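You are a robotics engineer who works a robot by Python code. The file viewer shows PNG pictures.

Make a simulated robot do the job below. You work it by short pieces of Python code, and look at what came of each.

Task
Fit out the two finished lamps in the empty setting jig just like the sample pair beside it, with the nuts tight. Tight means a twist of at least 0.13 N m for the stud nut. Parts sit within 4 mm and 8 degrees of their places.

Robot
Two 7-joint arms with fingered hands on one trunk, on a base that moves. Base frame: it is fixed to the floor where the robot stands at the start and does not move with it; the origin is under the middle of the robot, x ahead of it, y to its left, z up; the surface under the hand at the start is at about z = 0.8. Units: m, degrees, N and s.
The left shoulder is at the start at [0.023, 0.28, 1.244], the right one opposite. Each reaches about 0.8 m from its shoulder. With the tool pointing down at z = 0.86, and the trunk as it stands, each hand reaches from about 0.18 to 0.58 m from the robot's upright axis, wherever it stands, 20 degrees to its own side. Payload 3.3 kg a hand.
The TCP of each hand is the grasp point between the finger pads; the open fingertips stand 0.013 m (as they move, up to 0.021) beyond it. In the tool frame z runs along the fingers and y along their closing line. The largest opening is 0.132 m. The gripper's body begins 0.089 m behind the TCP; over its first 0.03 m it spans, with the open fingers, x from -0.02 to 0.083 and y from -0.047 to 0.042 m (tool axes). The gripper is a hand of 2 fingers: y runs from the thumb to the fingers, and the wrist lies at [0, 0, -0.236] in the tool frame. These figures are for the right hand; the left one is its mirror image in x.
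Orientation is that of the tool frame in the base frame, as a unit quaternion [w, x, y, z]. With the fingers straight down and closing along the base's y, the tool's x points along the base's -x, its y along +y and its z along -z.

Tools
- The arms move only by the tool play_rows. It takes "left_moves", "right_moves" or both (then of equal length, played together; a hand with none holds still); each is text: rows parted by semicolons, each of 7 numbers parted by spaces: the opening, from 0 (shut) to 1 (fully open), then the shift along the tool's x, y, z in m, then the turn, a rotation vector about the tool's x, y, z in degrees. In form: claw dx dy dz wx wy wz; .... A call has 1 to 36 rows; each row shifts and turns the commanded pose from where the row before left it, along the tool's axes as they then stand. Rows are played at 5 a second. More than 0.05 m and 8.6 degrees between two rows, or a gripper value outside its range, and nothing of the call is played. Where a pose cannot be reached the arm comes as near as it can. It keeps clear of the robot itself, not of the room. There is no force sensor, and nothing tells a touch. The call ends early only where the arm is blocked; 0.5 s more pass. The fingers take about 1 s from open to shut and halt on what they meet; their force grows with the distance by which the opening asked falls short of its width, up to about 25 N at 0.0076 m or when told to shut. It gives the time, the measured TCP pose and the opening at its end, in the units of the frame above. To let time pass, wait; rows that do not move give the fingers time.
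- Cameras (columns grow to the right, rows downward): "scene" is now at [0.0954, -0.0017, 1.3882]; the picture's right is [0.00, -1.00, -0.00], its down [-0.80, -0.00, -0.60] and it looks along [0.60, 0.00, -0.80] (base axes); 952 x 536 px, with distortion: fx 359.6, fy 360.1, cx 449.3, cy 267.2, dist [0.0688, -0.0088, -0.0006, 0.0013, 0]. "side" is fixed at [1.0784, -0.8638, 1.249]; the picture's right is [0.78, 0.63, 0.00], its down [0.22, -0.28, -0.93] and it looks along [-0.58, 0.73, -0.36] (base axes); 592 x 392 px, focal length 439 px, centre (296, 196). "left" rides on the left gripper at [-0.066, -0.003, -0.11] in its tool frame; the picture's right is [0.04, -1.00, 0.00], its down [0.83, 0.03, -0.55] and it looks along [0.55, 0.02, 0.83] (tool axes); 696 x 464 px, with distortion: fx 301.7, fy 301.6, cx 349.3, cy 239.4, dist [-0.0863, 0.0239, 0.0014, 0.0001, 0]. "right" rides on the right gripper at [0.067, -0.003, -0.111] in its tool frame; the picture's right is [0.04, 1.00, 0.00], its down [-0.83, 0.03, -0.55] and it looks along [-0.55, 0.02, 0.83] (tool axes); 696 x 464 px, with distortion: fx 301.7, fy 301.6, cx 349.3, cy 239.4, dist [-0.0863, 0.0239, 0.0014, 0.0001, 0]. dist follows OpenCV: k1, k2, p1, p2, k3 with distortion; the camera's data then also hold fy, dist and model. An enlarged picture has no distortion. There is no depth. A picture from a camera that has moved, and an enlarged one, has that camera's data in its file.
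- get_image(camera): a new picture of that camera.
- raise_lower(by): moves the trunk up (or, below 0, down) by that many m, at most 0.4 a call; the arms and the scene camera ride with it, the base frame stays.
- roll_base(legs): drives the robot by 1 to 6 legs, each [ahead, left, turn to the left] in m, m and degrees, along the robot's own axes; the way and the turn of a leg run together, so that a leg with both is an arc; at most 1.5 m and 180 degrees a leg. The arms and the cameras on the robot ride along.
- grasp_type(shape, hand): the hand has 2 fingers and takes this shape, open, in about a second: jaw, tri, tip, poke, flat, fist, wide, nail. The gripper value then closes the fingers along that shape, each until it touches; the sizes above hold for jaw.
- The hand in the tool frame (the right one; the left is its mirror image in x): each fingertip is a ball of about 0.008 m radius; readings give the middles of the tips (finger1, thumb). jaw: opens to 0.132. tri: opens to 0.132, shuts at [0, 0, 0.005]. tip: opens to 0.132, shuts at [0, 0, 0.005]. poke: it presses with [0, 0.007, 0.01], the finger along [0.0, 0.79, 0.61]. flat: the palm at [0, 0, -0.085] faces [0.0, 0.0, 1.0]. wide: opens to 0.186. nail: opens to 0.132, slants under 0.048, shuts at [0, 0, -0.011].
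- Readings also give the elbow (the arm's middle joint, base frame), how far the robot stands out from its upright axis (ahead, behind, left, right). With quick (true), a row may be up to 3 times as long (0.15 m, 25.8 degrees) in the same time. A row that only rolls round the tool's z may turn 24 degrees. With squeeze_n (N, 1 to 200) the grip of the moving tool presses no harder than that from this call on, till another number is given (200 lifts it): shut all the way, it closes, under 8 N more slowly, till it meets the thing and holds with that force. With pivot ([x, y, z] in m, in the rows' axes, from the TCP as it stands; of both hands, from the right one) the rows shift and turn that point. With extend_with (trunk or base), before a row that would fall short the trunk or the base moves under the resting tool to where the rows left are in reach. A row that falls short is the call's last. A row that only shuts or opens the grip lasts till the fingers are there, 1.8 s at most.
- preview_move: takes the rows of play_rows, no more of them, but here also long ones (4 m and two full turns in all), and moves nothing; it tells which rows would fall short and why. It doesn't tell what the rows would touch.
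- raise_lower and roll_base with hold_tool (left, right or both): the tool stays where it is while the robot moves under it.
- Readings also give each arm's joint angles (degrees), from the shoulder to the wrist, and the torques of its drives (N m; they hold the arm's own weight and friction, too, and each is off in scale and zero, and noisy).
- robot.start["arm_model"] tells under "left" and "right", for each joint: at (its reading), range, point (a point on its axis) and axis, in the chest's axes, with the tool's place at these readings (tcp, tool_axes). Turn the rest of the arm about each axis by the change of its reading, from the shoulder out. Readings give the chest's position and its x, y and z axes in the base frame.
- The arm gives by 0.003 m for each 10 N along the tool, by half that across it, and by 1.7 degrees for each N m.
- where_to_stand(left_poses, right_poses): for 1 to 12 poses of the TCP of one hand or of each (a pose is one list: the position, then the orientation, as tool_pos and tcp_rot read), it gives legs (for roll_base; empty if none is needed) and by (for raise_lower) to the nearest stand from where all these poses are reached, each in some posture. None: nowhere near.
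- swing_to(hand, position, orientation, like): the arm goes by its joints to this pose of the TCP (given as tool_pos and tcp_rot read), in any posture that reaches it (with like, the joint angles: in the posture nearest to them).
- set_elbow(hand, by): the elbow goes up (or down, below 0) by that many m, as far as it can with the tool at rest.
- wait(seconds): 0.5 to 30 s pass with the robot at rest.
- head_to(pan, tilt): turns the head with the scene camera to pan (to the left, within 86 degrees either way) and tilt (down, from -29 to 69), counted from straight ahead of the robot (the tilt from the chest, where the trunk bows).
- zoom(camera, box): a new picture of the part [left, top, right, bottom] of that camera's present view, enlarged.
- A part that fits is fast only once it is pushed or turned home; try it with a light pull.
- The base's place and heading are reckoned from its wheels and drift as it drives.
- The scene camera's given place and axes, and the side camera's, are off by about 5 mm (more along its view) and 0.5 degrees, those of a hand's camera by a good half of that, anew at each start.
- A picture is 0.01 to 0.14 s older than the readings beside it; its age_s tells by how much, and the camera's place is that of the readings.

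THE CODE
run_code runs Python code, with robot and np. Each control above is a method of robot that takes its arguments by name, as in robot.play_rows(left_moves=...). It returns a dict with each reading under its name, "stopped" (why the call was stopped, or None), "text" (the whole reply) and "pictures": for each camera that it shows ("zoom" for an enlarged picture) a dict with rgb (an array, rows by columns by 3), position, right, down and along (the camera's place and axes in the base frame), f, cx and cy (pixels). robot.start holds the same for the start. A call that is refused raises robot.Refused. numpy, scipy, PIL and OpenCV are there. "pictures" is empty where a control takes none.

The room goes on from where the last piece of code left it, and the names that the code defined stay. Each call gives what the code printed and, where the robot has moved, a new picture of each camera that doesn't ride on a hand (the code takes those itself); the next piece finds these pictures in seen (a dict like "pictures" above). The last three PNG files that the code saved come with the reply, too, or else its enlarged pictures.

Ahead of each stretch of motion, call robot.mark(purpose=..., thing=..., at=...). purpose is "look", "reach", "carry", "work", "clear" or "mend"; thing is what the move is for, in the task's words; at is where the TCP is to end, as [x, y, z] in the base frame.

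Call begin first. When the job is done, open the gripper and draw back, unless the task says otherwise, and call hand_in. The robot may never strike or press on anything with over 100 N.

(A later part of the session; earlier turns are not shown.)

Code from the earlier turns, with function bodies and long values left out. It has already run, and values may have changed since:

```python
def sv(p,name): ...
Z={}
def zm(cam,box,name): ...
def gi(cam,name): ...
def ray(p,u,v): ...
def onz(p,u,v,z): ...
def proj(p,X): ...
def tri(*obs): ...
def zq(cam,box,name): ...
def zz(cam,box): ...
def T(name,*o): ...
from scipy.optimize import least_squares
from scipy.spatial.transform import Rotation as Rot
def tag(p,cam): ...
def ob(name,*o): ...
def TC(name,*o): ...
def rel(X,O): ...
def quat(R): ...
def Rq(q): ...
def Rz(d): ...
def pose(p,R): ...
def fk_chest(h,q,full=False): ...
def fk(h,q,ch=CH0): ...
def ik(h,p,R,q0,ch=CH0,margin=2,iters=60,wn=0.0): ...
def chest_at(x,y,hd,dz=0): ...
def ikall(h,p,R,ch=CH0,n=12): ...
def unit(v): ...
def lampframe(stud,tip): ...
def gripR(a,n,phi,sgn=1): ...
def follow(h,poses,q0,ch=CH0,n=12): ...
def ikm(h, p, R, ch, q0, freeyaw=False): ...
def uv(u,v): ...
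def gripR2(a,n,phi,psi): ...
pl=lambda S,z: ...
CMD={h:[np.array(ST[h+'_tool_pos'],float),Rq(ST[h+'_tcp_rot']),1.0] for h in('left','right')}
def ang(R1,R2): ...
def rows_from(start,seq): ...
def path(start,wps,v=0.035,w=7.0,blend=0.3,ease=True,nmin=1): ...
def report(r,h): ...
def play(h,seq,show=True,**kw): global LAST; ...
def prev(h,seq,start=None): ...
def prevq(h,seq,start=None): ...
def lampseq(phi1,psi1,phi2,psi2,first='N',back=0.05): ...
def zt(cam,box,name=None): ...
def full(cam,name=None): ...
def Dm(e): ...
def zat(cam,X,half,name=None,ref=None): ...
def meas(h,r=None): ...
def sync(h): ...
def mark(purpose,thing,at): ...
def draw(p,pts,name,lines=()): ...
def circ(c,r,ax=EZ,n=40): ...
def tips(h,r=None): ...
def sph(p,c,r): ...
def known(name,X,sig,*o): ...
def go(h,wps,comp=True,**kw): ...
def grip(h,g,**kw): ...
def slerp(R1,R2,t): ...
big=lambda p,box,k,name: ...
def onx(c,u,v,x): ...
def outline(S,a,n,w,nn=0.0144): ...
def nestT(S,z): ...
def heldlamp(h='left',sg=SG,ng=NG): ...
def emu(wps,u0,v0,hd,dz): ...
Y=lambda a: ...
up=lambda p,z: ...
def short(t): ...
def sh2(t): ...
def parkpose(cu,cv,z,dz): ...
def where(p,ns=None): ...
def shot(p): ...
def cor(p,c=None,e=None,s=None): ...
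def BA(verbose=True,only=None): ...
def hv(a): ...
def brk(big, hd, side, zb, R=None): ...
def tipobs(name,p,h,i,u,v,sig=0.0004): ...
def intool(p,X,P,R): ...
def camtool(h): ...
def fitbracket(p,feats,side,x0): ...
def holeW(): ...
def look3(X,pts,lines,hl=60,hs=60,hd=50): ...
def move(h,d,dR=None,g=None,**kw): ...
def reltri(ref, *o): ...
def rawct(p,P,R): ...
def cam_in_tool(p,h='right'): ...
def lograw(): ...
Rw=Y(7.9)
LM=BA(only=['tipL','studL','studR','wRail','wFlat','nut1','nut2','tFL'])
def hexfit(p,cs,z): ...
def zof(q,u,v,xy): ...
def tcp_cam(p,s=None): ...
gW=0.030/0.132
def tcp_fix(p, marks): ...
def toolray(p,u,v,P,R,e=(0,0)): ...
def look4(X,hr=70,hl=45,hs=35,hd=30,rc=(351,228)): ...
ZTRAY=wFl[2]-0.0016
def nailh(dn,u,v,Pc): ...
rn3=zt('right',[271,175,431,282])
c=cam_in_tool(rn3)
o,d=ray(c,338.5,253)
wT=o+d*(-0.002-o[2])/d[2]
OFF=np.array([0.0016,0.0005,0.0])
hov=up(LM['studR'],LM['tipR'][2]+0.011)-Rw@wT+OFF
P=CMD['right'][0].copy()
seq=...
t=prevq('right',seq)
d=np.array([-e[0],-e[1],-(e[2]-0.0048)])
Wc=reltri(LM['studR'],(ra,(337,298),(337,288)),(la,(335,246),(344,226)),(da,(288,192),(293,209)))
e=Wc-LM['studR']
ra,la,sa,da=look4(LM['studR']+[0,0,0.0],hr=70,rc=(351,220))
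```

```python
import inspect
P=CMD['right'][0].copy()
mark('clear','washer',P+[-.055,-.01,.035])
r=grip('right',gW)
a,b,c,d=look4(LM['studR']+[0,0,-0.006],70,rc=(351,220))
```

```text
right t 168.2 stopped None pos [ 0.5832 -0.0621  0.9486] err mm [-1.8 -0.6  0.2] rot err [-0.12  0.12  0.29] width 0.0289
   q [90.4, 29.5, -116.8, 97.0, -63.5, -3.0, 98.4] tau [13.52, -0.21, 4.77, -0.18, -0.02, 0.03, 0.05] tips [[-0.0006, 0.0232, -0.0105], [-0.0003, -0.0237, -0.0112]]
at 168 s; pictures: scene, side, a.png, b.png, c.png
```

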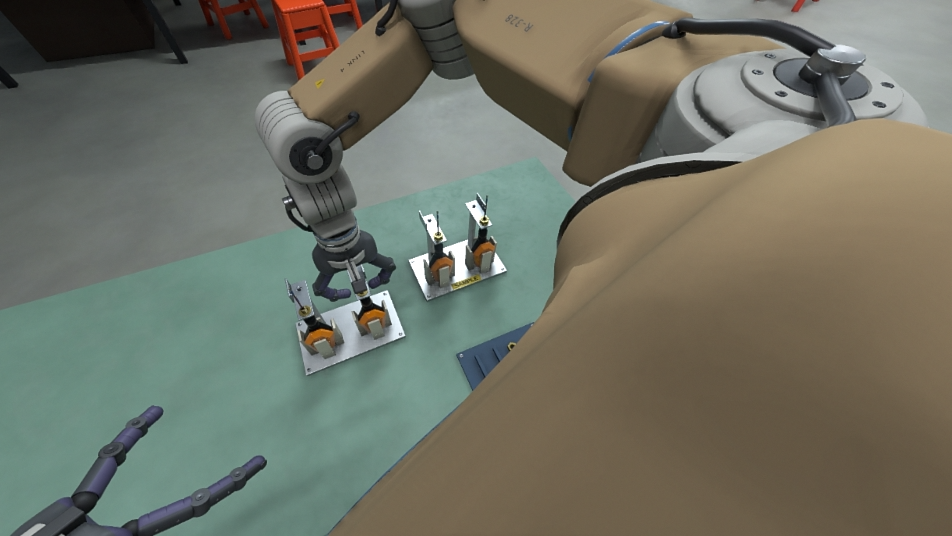

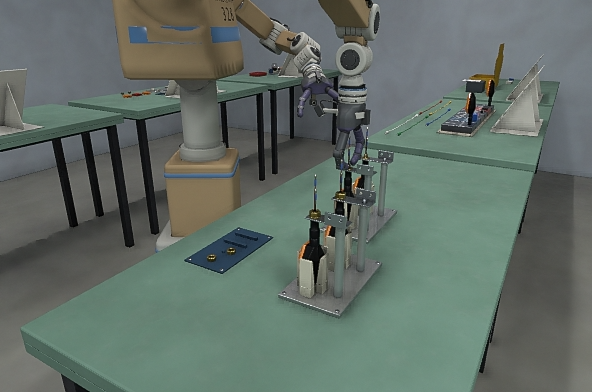

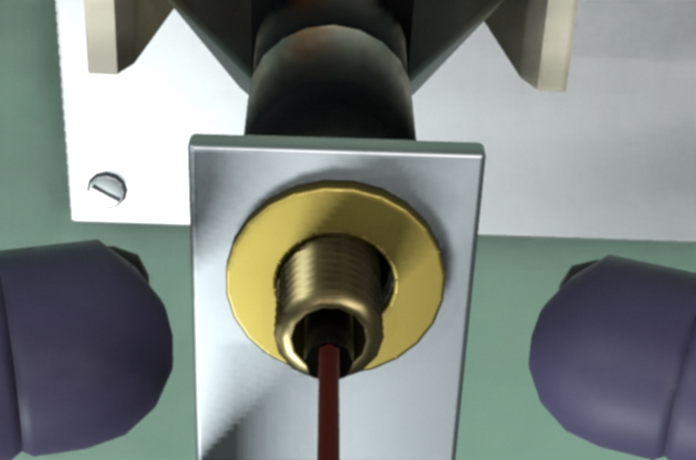

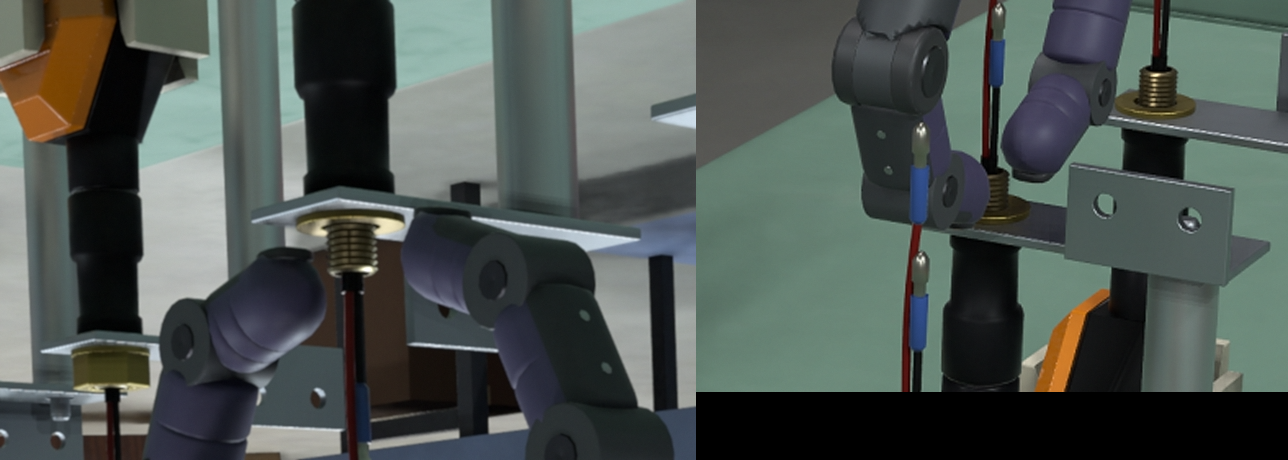

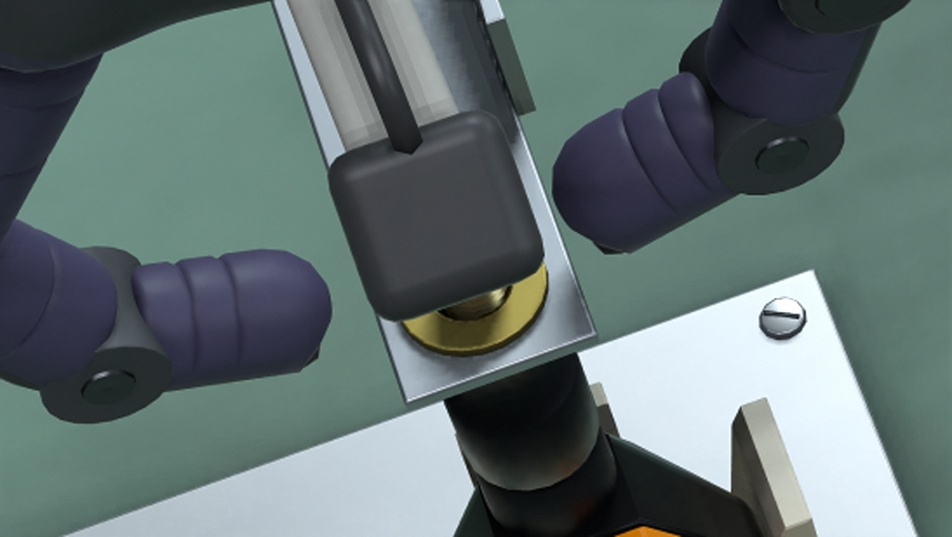

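```python
gN=0.027/0.132
P=CMD['right'][0].copy()
R1=Y(68)
hov=np.array([LM['nut1'][0],LM['nut1'][1],ZTRAY+0.030])
wps=[(P+[0,0,.022],Rw,gW),(P+[-.055,-.01,.035],Rw,gW),(np.array([0.48,-0.19,0.92]),Y(35),gN),(hov+[0,0.01,0.02],R1,gN),(hov,R1,gN)]
seq=path(CMD['right'],wps,v=0.03)
print(len(seq)); print(robot.preview_move(right_moves=rows_from(CMD['right'],seq))['text'][:1500])
am=robot.start['arm_model']['right']; print(am)
print(list(Z.keys()))
```

```text
15
every row is in reach
right fingertips at the last pose, as now bent (base frame): [[0.44, -0.32, 0.844], [0.484, -0.338, 0.846]]
{'at': [153.75, 36.45, -116.23, 116.22, -83.65, 49.62, 70.7], 'range': [[-66.0, 170.0], [-23.0, 147.0], [-147.0, 147.0], [2.0, 144.0], [-84.0, 84.0], [-115.0, 115.0], [-172.0, 172.0]], 'point': [[0.016, -0.2123, 0.0012], [0.016, -0.2784, 0.0013], [0.0469, -0.3302, 0.0645], [0.1368, -0.4306, 0.22], [0.2349, -0.2565, 0.229], [0.2867, -0.2745, 0.1842], [0.2878, -0.2746, 0.1292]], 'axis': [[0.0, -1.0, 0.0015], [0.8983, -0.0007, -0.4394], [0.3534, -0.593, 0.7235], [-0.6904, 0.3565, 0.6295], [0.5959, -0.2131, 0.7743], [0.3313, 0.9435, 0.0047], [0.02, -0.0021, -0.9998]], 'slides': [False, False, False, False, False, False, False], 'tcp': [0.2914, -0.275, -0.0521], 'tool_axes': [[-0.9998, 0.0008, -0.02], [0.0008, 1.0, -0.0021], [0.02, -0.0021, -0.9998]]}
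['a', 'b', 'c', 'd', 'e', 'f', 'L0', 'R0', 'S0', '0a', '0b', '0c', '0d', '0e', '0f', 'r_tray', 'r_samp', 'r_jig', 'l_lamp', 'l_tray', 'r_lamp', 's_b1', 's_b2', 'd_b2', 'd_b1', 'd_nest', 'd_hands']
at 168 s; pictures: scene, side
```

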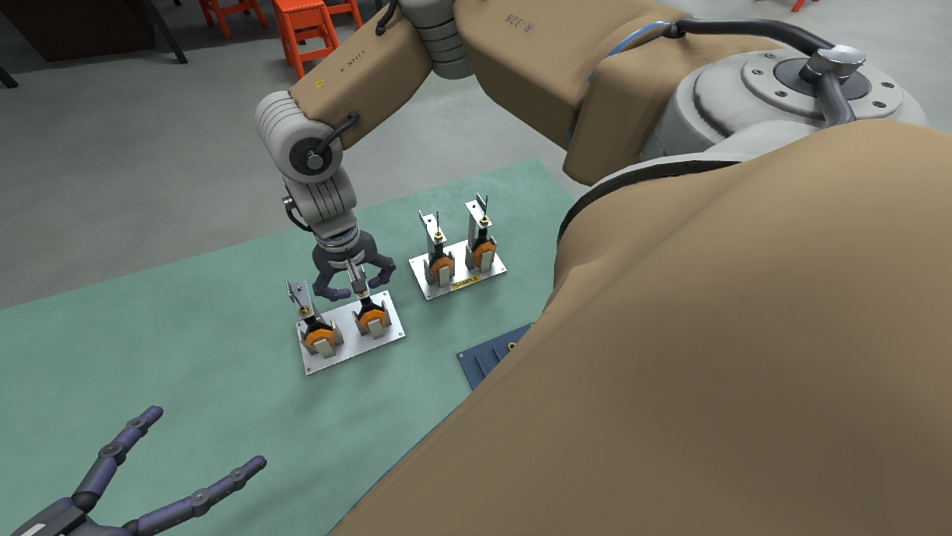

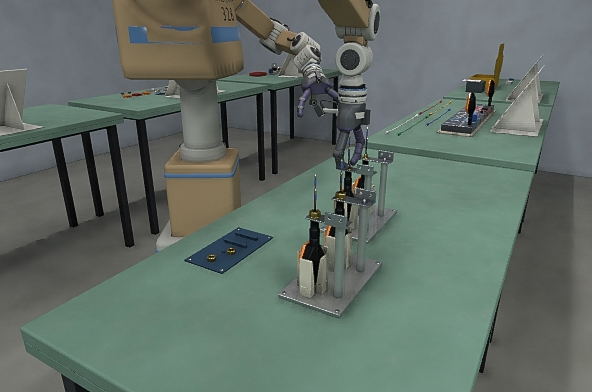

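```python
X=(LM['nut1']+LM['nut2'])/2
d=zat('side',X,30); b=zat('left',X,45)
draw(d,[LM['nut1'],LM['nut2']],'a.png'); draw(b,[LM['nut1'],LM['nut2']],'b.png')
```

```text
at 168 s; pictures: a.png.png, b.png.png
```

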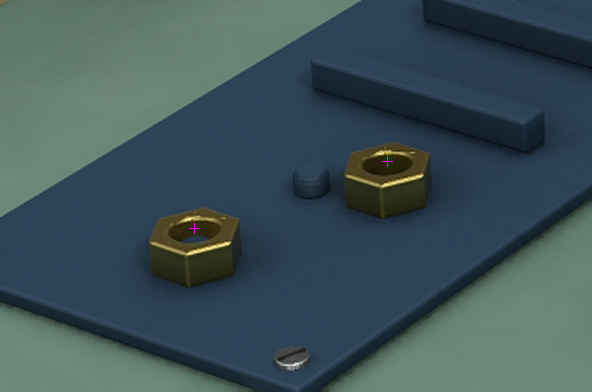

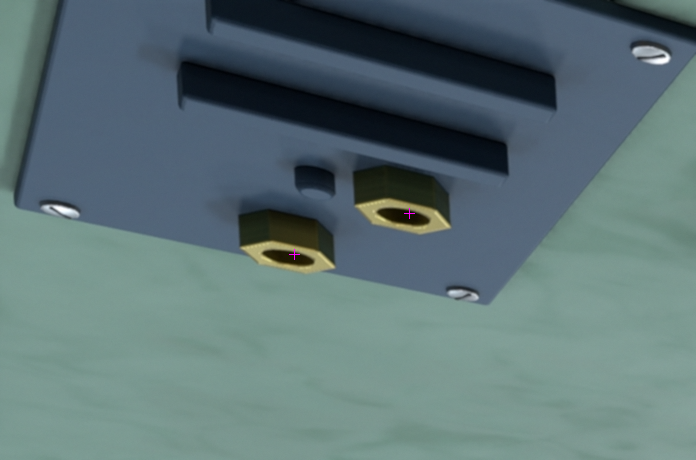

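```python
seq=path(CMD['right'],wps,v=0.028)
k=4
mark('clear','washer',seq[k-1][0])
for s in seq[:6]: print(s[0])
mark('reach','nut',[LM['nut1'][0],LM['nut1'][1],ZTRAY])
r=play('right',seq)
p=full('right'); draw(p,[LM['nut1'],LM['nut2'],LM['tFL'],LM['tFR']],'a')
z=zat('right',LM['nut1'],70,ref=p); draw(z,[LM['nut1']],'b')
```

```text
[ 0.5849 -0.0615  0.9617]
[ 0.568  -0.0646  0.9744]
[ 0.5427 -0.0693  0.9803]
[ 0.5255 -0.0826  0.9774]
[ 0.5161 -0.1043  0.9658]
[ 0.5069 -0.1262  0.9541]
right t 172.4 stopped None pos [ 0.4633 -0.3221  0.8334] err mm [-1.6 -0.1  0.5] rot err [-0.29  0.23  0.14] width 0.027
   q [55.2, 68.1, -124.9, 122.9, -29.9, -42.2, 5.9] tau [3.98, 3.91, 1.61, 2.54, -0.11, -0.07, 0.09] tips [[0.0006, 0.0223, -0.0113], [0.0003, -0.0217, -0.0103]]
at 172 s; pictures: scene, side, a.png, b.png
```

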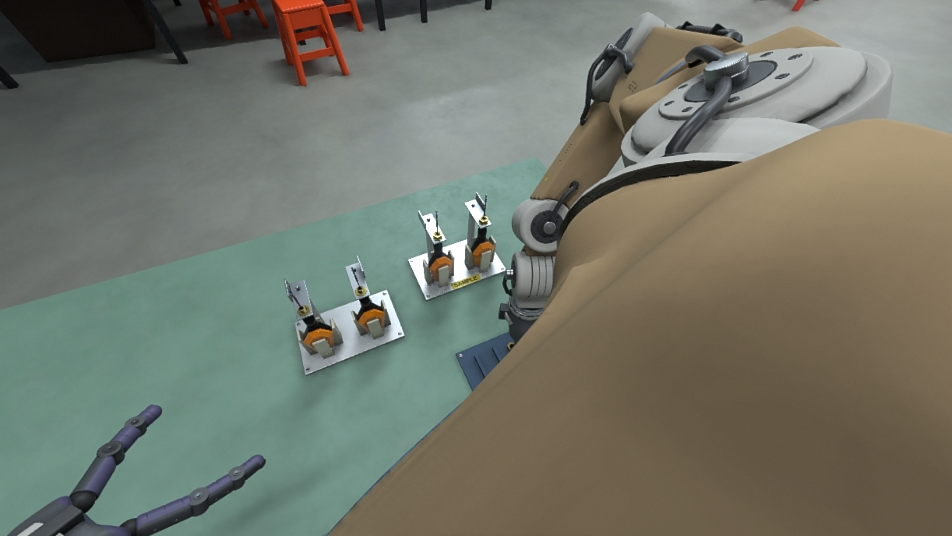

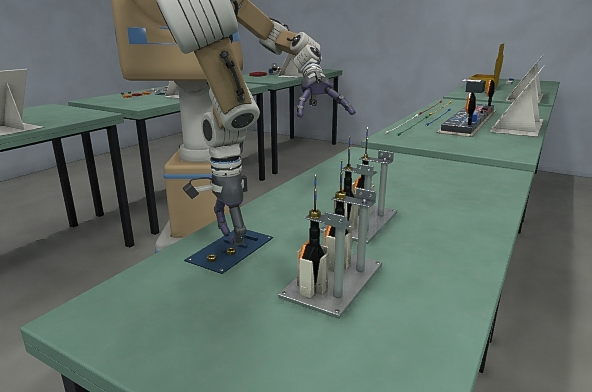

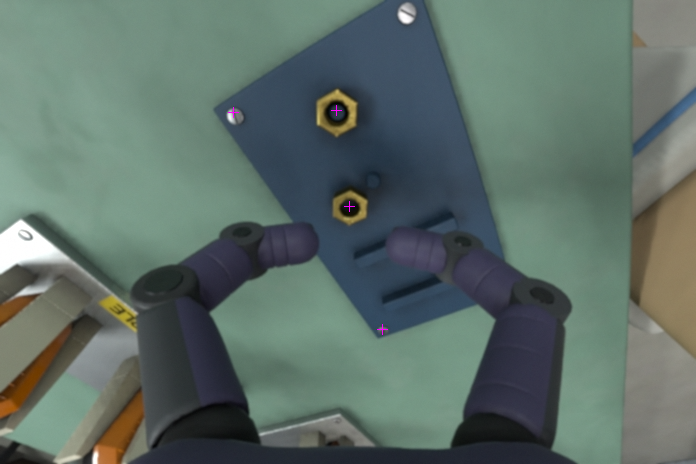

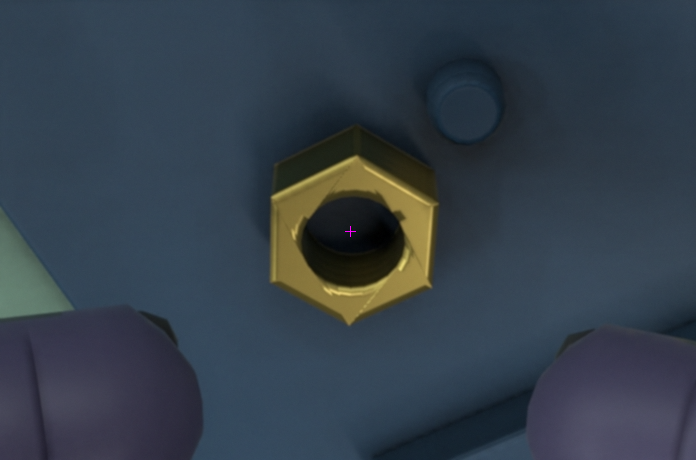

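```python
cs=[(357,156),(437,205),(432,287),(349,324),(271,281),(272,199)]
c1,a6=hexfit(z,cs,0.8113)
Pc,Rc=tcp_cam(z,np.zeros(6)); print('tcp by cam',Pc, 'meas',meas('right')[0],'cmd',CMD['right'][0])
q=cor(z,s=np.zeros(6))
X=np.array([onz(q,u,v,0.8113) for u,v in cs]); print('nut in tool',Rc.T@(X.mean(0)-Pc)*1000, X.mean(0))
peg=onz(q,466,109,0.8089); print('peg',peg,Rc.T@(peg-Pc)*1000,(peg-X.mean(0))@Rc*1000, 'r',np.linalg.norm(onz(q,504,106,0.808)-onz(q,427,106,0.808))*500)
qp=cor(p,s=np.zeros(6))
for uv_ in [(355,256),(453,214),(357,266),(455,222)]:
    Y_=onz(qp,*uv_,0.811); print(uv_,Y_,(Y_-X.mean(0))@Rc*1000)
P2,R2,t=tcp_fix(p,[('tFR',(234.5,115.5)),('tNR',(407,13)),('tFL',(382.5,330))]); print(P2,t)
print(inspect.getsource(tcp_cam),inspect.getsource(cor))
z2=zt('right',[300,150,480,270],'c')
```

```text
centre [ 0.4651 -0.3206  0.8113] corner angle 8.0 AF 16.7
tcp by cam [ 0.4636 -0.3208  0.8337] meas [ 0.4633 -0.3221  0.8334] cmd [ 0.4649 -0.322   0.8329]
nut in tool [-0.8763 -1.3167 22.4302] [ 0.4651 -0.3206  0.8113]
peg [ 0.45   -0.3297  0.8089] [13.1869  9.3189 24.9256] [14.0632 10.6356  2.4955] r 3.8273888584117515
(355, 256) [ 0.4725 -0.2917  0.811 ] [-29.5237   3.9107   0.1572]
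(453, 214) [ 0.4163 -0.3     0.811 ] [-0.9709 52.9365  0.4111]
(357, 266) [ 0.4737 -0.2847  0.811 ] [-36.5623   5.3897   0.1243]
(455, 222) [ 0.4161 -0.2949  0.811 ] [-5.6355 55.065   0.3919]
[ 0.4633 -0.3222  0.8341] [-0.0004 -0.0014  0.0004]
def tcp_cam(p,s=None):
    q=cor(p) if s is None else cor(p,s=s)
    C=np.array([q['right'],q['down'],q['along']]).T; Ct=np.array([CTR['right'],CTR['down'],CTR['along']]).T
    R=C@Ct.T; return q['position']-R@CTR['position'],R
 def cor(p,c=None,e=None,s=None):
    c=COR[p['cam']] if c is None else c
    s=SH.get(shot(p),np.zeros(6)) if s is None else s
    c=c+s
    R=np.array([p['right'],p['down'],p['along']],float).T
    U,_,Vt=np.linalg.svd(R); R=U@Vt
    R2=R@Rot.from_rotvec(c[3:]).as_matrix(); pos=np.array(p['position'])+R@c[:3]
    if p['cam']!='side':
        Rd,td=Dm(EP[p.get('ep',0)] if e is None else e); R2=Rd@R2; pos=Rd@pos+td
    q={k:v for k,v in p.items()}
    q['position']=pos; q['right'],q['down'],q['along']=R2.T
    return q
at 172 s; pictures: c.png
```

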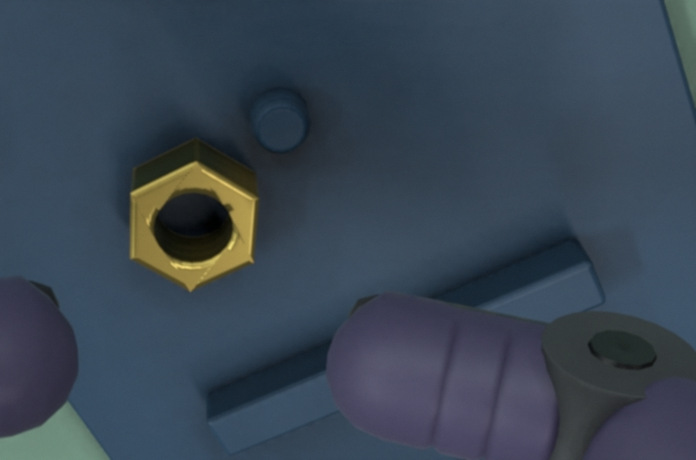

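```python
def in_tool(p,u,v,zt_):
    q=cor(p,s=np.zeros(6)); P,R=tcp_cam(p,np.zeros(6))
    d=q['along']+q['right']*(u-q['cx'])/q['f']+q['down']*(v-q['cy'])/q['f']
    o=R.T@(q['position']-P); d=R.T@d
    return (o+d*(zt_-o[2])/d[2])*1000
zz=zt('right',[260,200,460,333],'a')
print(in_tool(z,203,405,-0.0107),in_tool(z,528,412,-0.0107))
print(in_tool(z,160,320,0),in_tool(z,575,338,0))
```

```text
[  1.1152 -13.8836 -10.7   ] [  1.4454  13.1421 -10.7   ]
[  2.7479 -18.5448   0.    ] [ 2.2899 18.32    0.    ]
at 172 s; pictures: a.png
```

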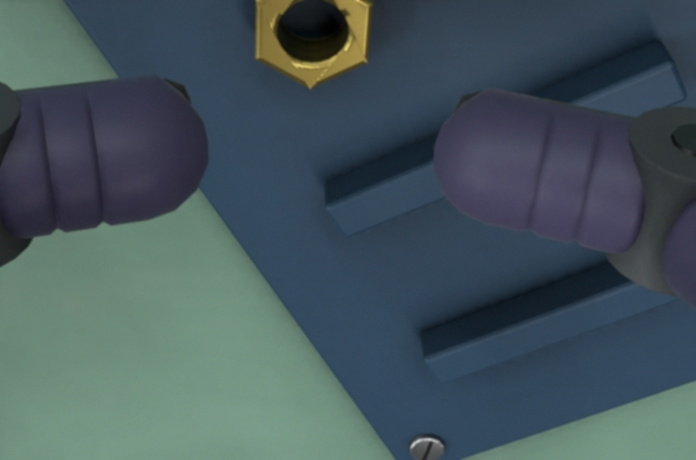

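```python
def ball_fit(p,pts,r=0.0085,zb=-0.0107):
    q=cor(p,s=np.zeros(6)); P,R=tcp_cam(p,np.zeros(6)); o=R.T@(q['position']-P)
    D=[R.T@(q['along']+q['right']*(u-q['cx'])/q['f']+q['down']*(v-q['cy'])/q['f']) for u,v in pts]; D=[d/np.linalg.norm(d) for d in D]
    def res(c):
        C=np.array([c[0],c[1],zb]); return [np.linalg.norm(np.cross(C-o,d))-c[2] for d in D]
    m=np.mean([in_tool(p,u,v,zb) for u,v in pts],0)/1000
    s=least_squares(res,[0,m[1]+np.sign(m[1])*0.006,r],x_scale=1e-3); return s.x*1000,np.array(s.fun)*1000
print(ball_fit(zz,[(150,76),(192,105),(208,150),(200,184),(172,212),(135,222)]))
print(ball_fit(zz,[(490,90),(455,108),(436,140),(435,165),(447,197),(475,218),(500,225)]))
```

```text
(array([  0.1363, -22.7977,   8.814 ]), array([ 0.0953, -0.1509, -0.0077,  0.113 ,  0.0179, -0.0676]))
(array([ 0.6676, 21.4247,  8.1603]), array([-0.0007, -0.0073,  0.0232, -0.0401,  0.0658, -0.0787,  0.0378]))
at 172 s; pictures: none, as the robot has not moved
```

```python
R=CMD['right'][1]
d1=R@np.array([-0.0013,-0.0007,0.015]); d2=R@np.array([-0.0013,-0.0007,0.0318])
r=move('right',[d1,d2],v=0.009)
a,b,c,d=look4(LM['nut1']+[0,0,-0.003],80,rc=(351,228))
print(in_tool(a,350,200,-0.0084))
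```

```text
right t 174.1 stopped None pos [ 0.4654 -0.3213  0.8015] err mm [-0.6 -0.2  0.4] rot err [-0.29  0.23  0.14] width 0.027
   q [50.8, 63.9, -124.8, 115.4, -24.0, -39.9, 2.7] tau [3.99, 5.11, 1.23, 2.32, 0.03, 0.06, 0.01] tips [[0.0006, 0.0223, -0.0113], [0.0003, -0.0217, -0.0103]]
[10.1281 -1.1873 -8.4   ]
at 174 s; pictures: scene, side, a.png, b.png, c.png
```

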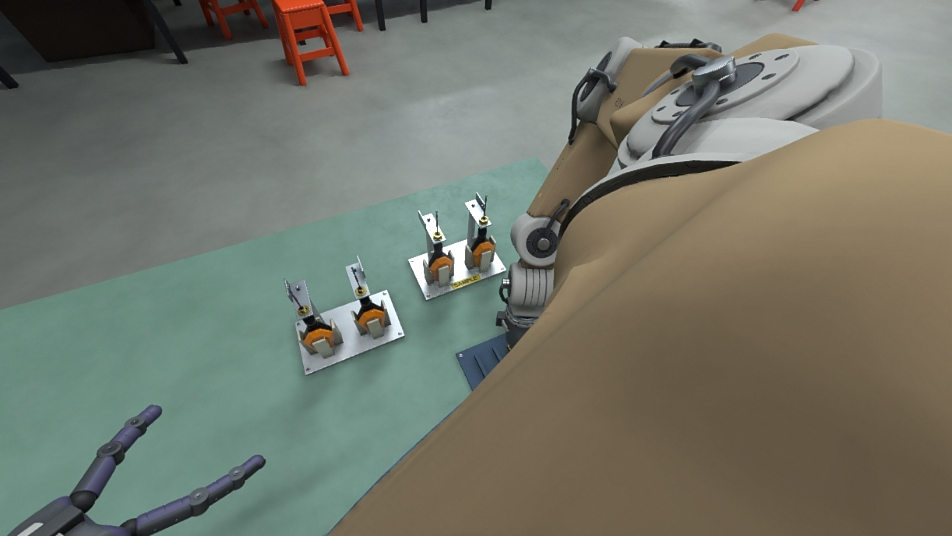

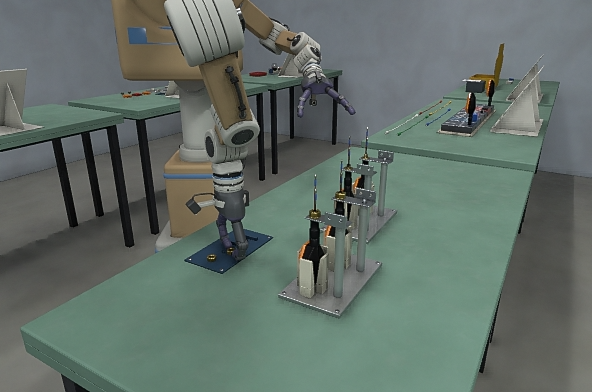

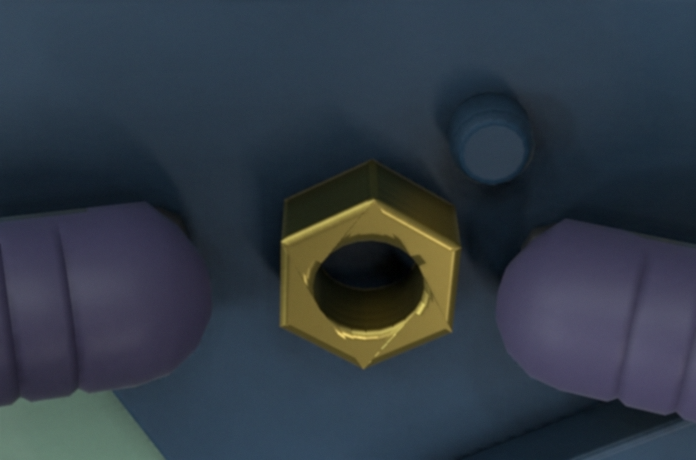

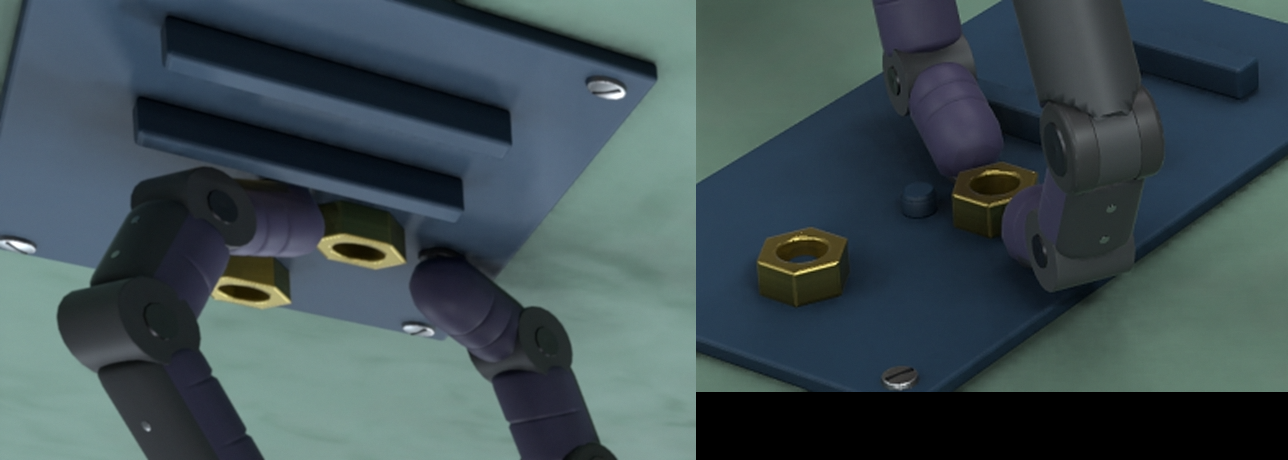

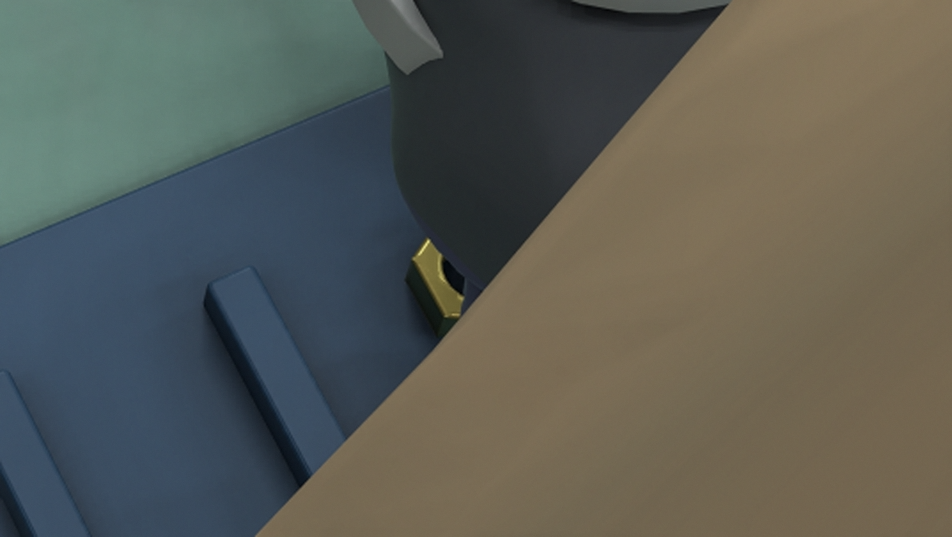

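```python
print(in_tool(a,369,284,-0.008))
r=grip('right',0.0,squeeze_n=5)
a,b,c,d=look4(LM['nut1']+[0,0,-0.003],80,rc=(351,228))
```

```text
[ 0.6035  1.0476 -8.    ]
right t 175.2 stopped None pos [ 0.4642 -0.3216  0.8013] err mm [-1.8 -0.5  0.2] rot err [-0.29  0.23  0.14] width 0.0142
   q [50.7, 64.0, -124.8, 115.3, -23.9, -39.9, 2.6] tau [4.08, 4.27, 1.44, 2.55, 0.01, 0.0, 0.04] tips [[0.0002, 0.0137, -0.0117], [0.0009, -0.0174, -0.0124]]
at 175 s; pictures: scene, side, a.png, b.png, c.png
```

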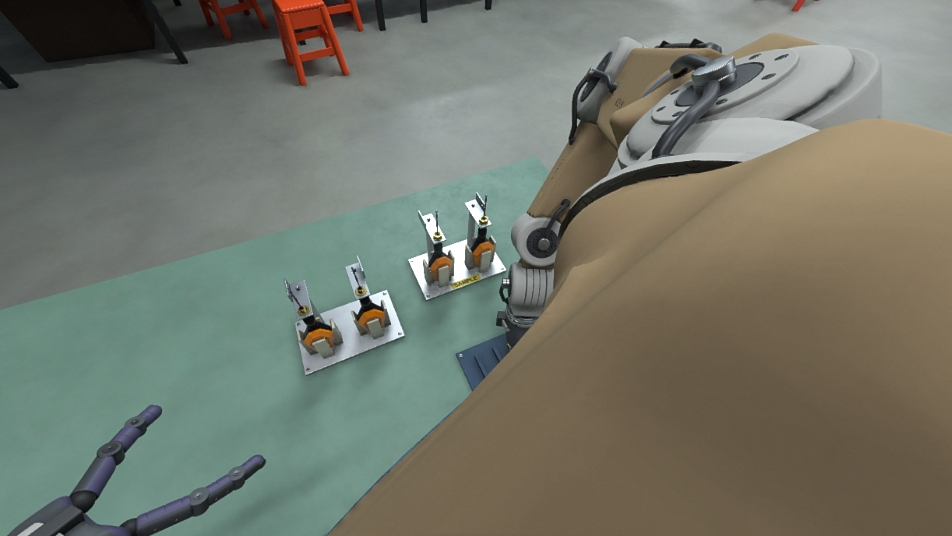

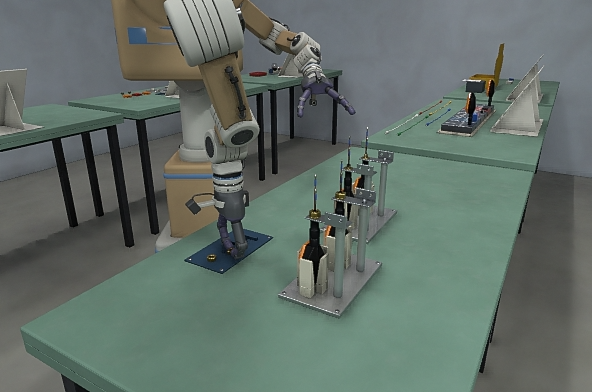

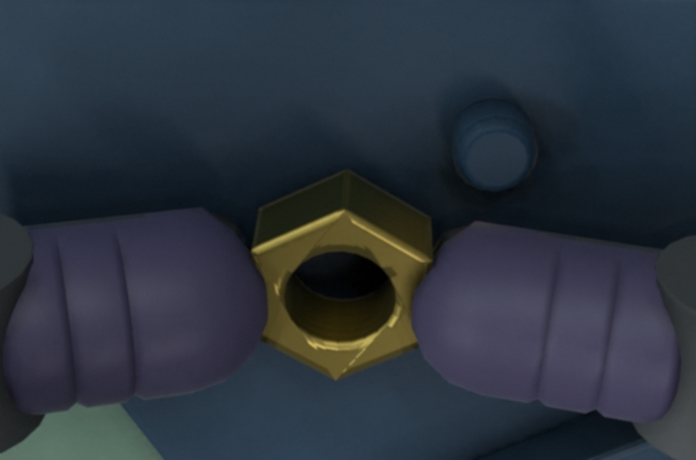

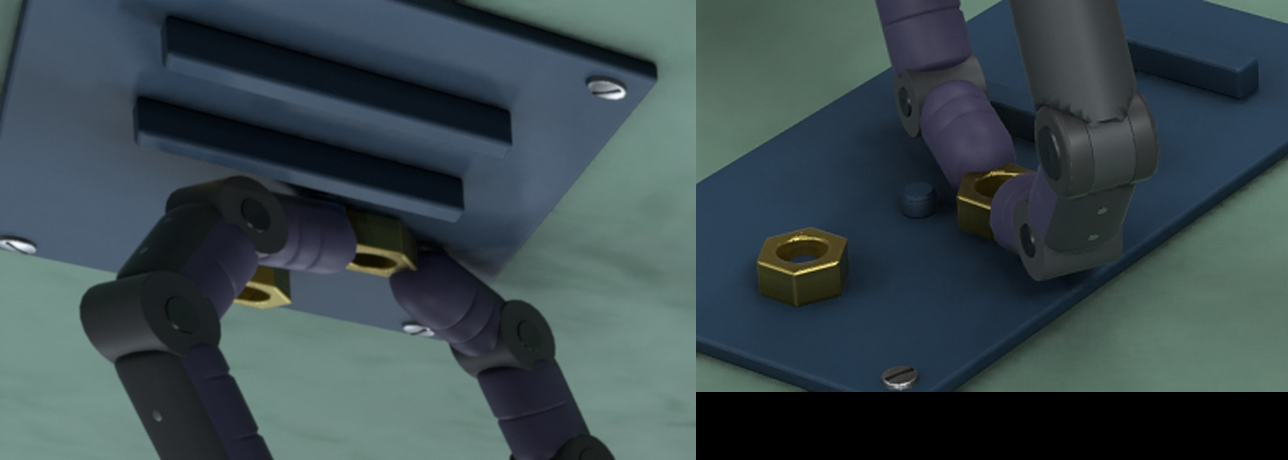

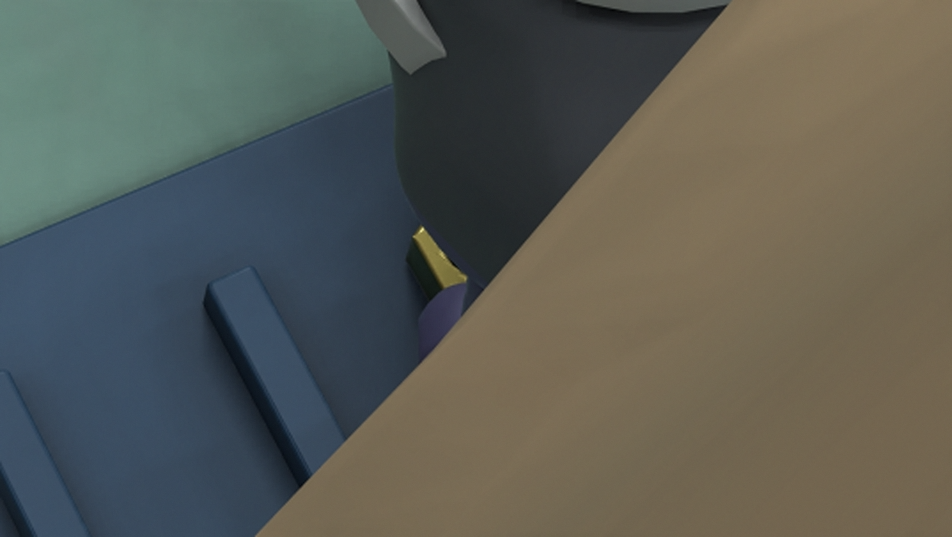

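```python
mark('carry','nut',LM['studL'])
P=CMD['right'][0].copy(); R=CMD['right'][1]
r=play('right',[(P+[0,0,0.006],R,0),(P+[0,0,0.014],R,0)])
a,b,c,d=look4(LM['nut1']+[0,0,0.005],80,rc=(351,228))
```

```text
right t 176.1 stopped None pos [ 0.4649 -0.322   0.8153] err mm [-1.2 -0.9  0.2] rot err [-0.13  0.2   0.14] width 0.0136
   q [52.2, 66.1, -124.4, 118.6, -26.3, -40.9, 3.4] tau [4.56, 4.02, 1.48, 2.48, -0.11, 0.08, 0.05] tips [[0.0, 0.0133, -0.0113], [0.0002, -0.0166, -0.0117]]
at 176 s; pictures: scene, side, a.png, b.png, c.png
```

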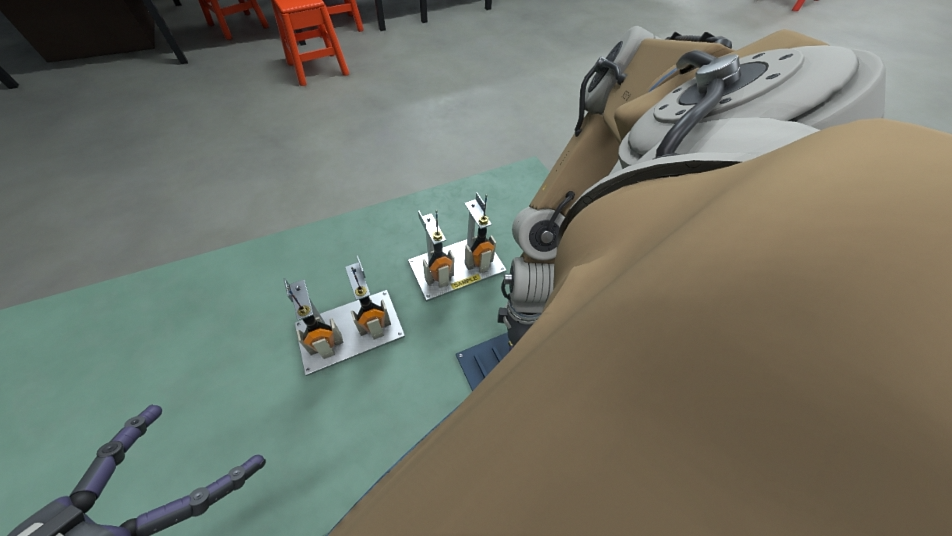

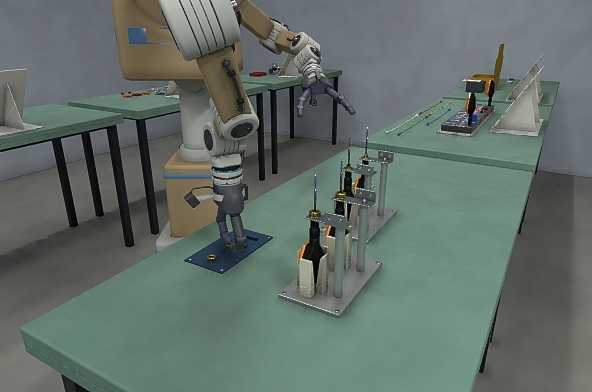

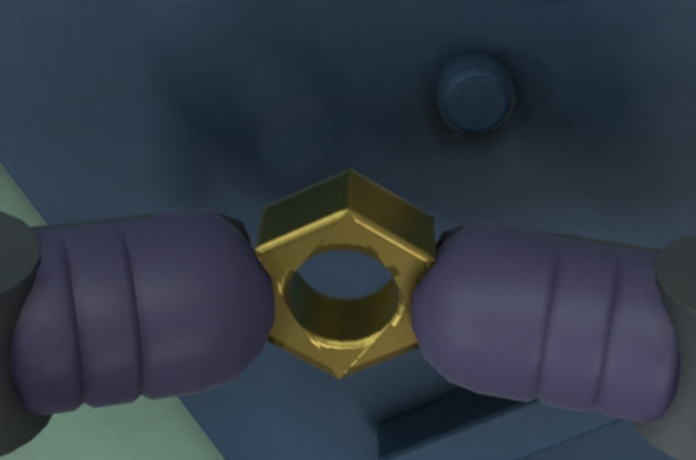

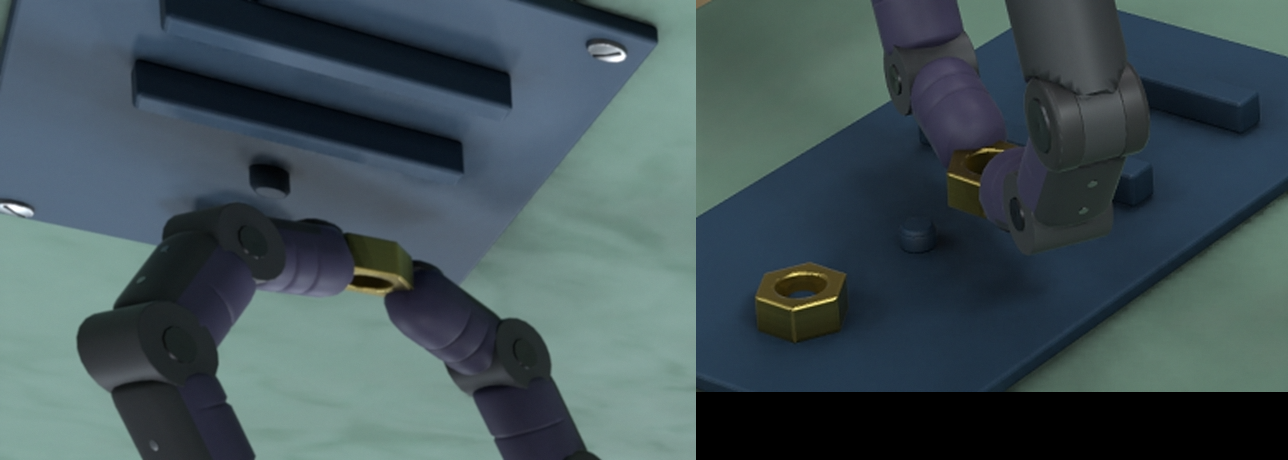

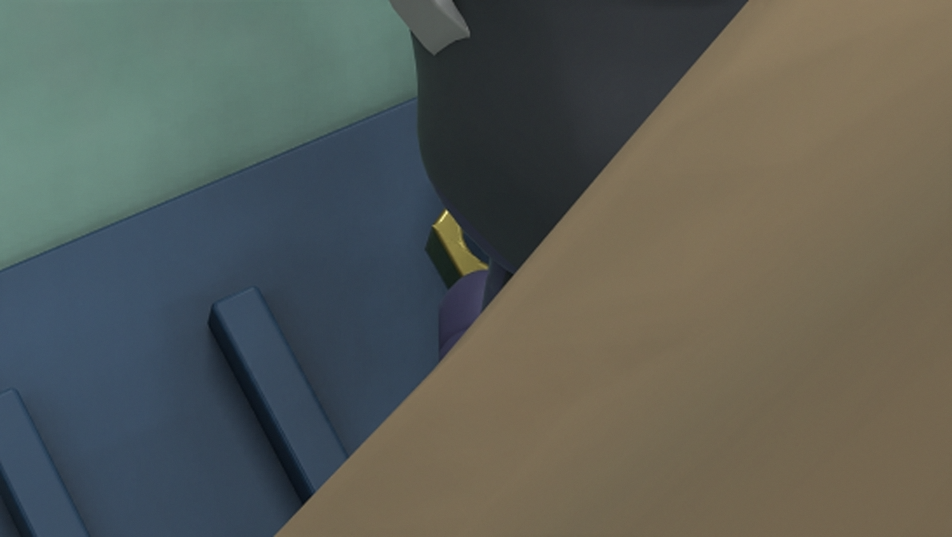

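```python
a0=a
r=robot.wait(seconds=1.0); LAST=r; report(r,'right')
a1=zt('right',[351-80,228-80*2/3,351+80,228+80*2/3])
import cv2
def shift(p0,p1,box):
    x0,y0,x1,y1=box
    g0=cv2.cvtColor(p0['rgb'],cv2.COLOR_RGB2GRAY).astype(np.float32); g1=cv2.cvtColor(p1['rgb'],cv2.COLOR_RGB2GRAY).astype(np.float32)
    m=cv2.matchTemplate(g1,g0[y0:y1,x0:x1],cv2.TM_CCOEFF_NORMED); j,i=np.unravel_index(m.argmax(),m.shape)
    def sub(a,b,c): return 0.5*(a-c)/(a-2*b+c)
    return i+sub(*m[j,i-1:i+2])-x0, j+sub(*m[j-1:j+2,i])-y0, m.max()
print(shift(a0,a1,(285,200,405,370)))
sv(a1,'a.png')
RL0=Y(7.9+84)
hovL=LM['tipL']+[0.0015,0.0005,0.008]
wps=[(np.array([0.465,-0.315,0.85]),Y(68),0),(np.array([0.47,-0.24,0.90]),Y(70),0),(np.array([0.515,-0.08,1.03]),Y(85),0),(hovL+[-0.015,-0.03,0.008],RL0,0),(hovL,RL0,0)]
seq=path(CMD['right'],wps,v=0.03); print(len(seq),prevq('right',seq))
```

```text
right t 177.1 stopped None pos [ 0.465  -0.3215  0.815 ] err mm [-1.1 -0.4 -0.1] rot err [-0.29  0.23  0.14] width 0.0136
   q [52.2, 65.9, -124.4, 118.5, -26.4, -40.9, 3.6] tau [4.45, 4.62, 1.49, 2.69, -0.02, 0.01, 0.04] tips [[0.0, 0.0133, -0.0113], [0.0002, -0.0166, -0.0117]]
(np.float64(-0.001183667336590588), np.float64(-0.00532130990177393), np.float32(0.99913794))
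18 every row is in reach
at 177 s; pictures: scene, side, a.png
```

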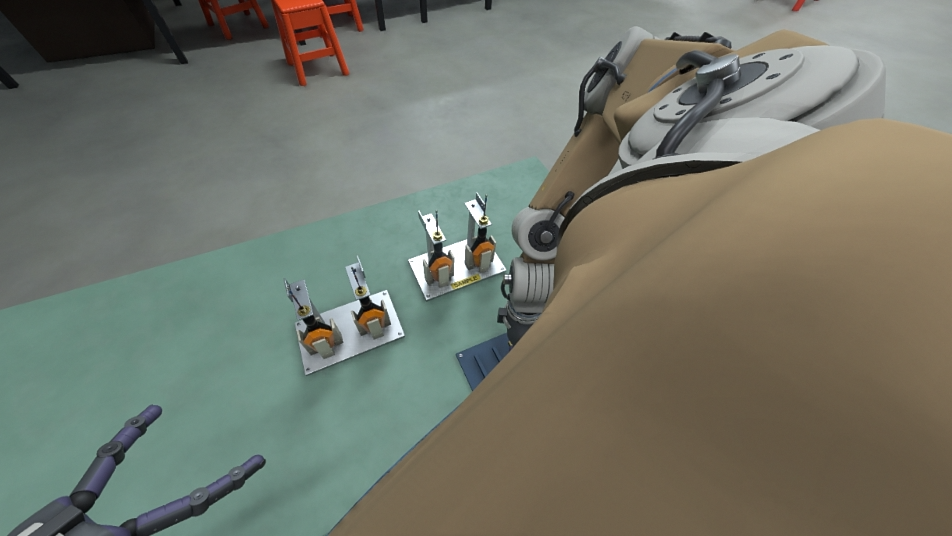

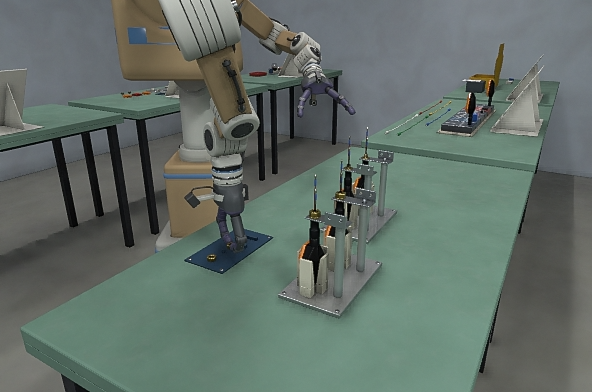

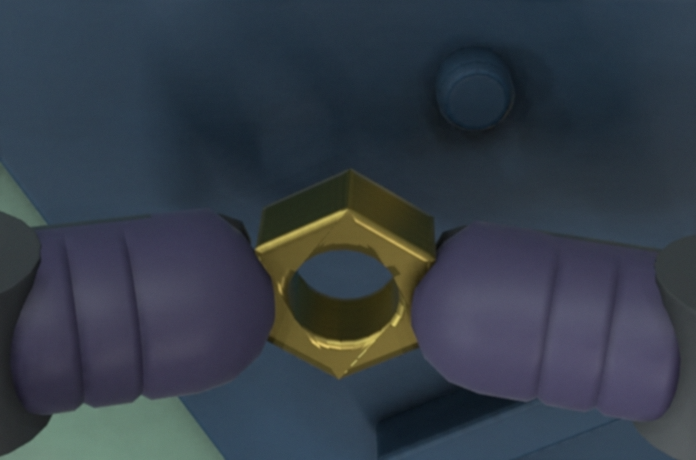

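```python
def cam_tool(p):
    q=cor(p,s=np.zeros(6)); P,R=tcp_cam(p,np.zeros(6)); qq=dict(q)
    qq['position']=R.T@(q['position']-P)
    for k in('right','down','along'): qq[k]=R.T@q[k]
    return qq
RC=0.017/2/np.cos(np.pi/6)
def nutfit(p,top,bot,H=0.0084,Rc=RC):
    # corners numbered 0..5 from tool +x towards +y ; returns pose of the nut's bottom centre in the tool frame
    q=cam_tool(p)
    def pts(x,ks,h): 
        R=Rot.from_rotvec(x[3:]).as_matrix(); return [x[:3]+R@np.array([Rc*np.cos(k*np.pi/3),Rc*np.sin(k*np.pi/3),-h]) for k in ks]
    def res(x):
        e=[proj(q,X)-np.array(u) for X,u in zip(pts(x,top.keys(),H),top.values())]+[proj(q,X)-np.array(u) for X,u in zip(pts(x,bot.keys(),0),bot.values())]
        return np.concatenate(e)
    s=least_squares(res,np.zeros(6),x_scale=[1e-3]*3+[.02]*3); print('nut bottom centre mm',s.x[:3]*1000,'rot',np.degrees(s.x[3:]),'res',np.round(s.fun,1)); return s.x
NX=nutfit(a1,{0:(350,210),1:(437,261),3:(340,378),5:(255,250)},{0:(351,170),1:(434,217),5:(262,210)})
```

```text
nut bottom centre mm [-1.0577 -1.1042 -0.2119] rot [-1.3297 -1.5294  0.4701] res [-0.8  0.4 -0.8 -0.7 -0.5  2.6  2.   1.1 -0.3 -1.2 -1.1 -0.2  1.5 -1.9]
at 177 s; pictures: none, as the robot has not moved
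```

```python
off=np.array([-0.0011,-0.0011,0])
hovL=LM['tipL']+[0.0015,0.0005,0.007]-RL0@off
wps=[(np.array([0.465,-0.315,0.85]),Y(68),0),(np.array([0.47,-0.24,0.90]),Y(70),0),(np.array([0.515,-0.08,1.03]),Y(85),0),(hovL+[-0.015,-0.03,0.008],RL0,0),(hovL,RL0,0)]
seq=path(CMD['right'],wps,v=0.025)
r=play('right',seq)
a,b,c,d=look4(LM['tipL']+[0,0,0.003],80,rc=(351,228))
```

```text
right t 182.2 stopped None pos [0.5697 0.0338 1.0291] err mm [-1.8  0.8  0.8] rot err [0.08 0.09 0.13] width 0.0135
   q [99.7, 13.3, -113.8, 83.2, -69.4, 11.7, 17.6] tau [14.74, 0.43, 4.73, -1.09, 0.03, -0.02, 0.04] tips [[0.0, 0.0133, -0.0113], [0.0002, -0.0166, -0.0117]]
at 182 s; pictures: scene, side, a.png, b.png, c.png
```

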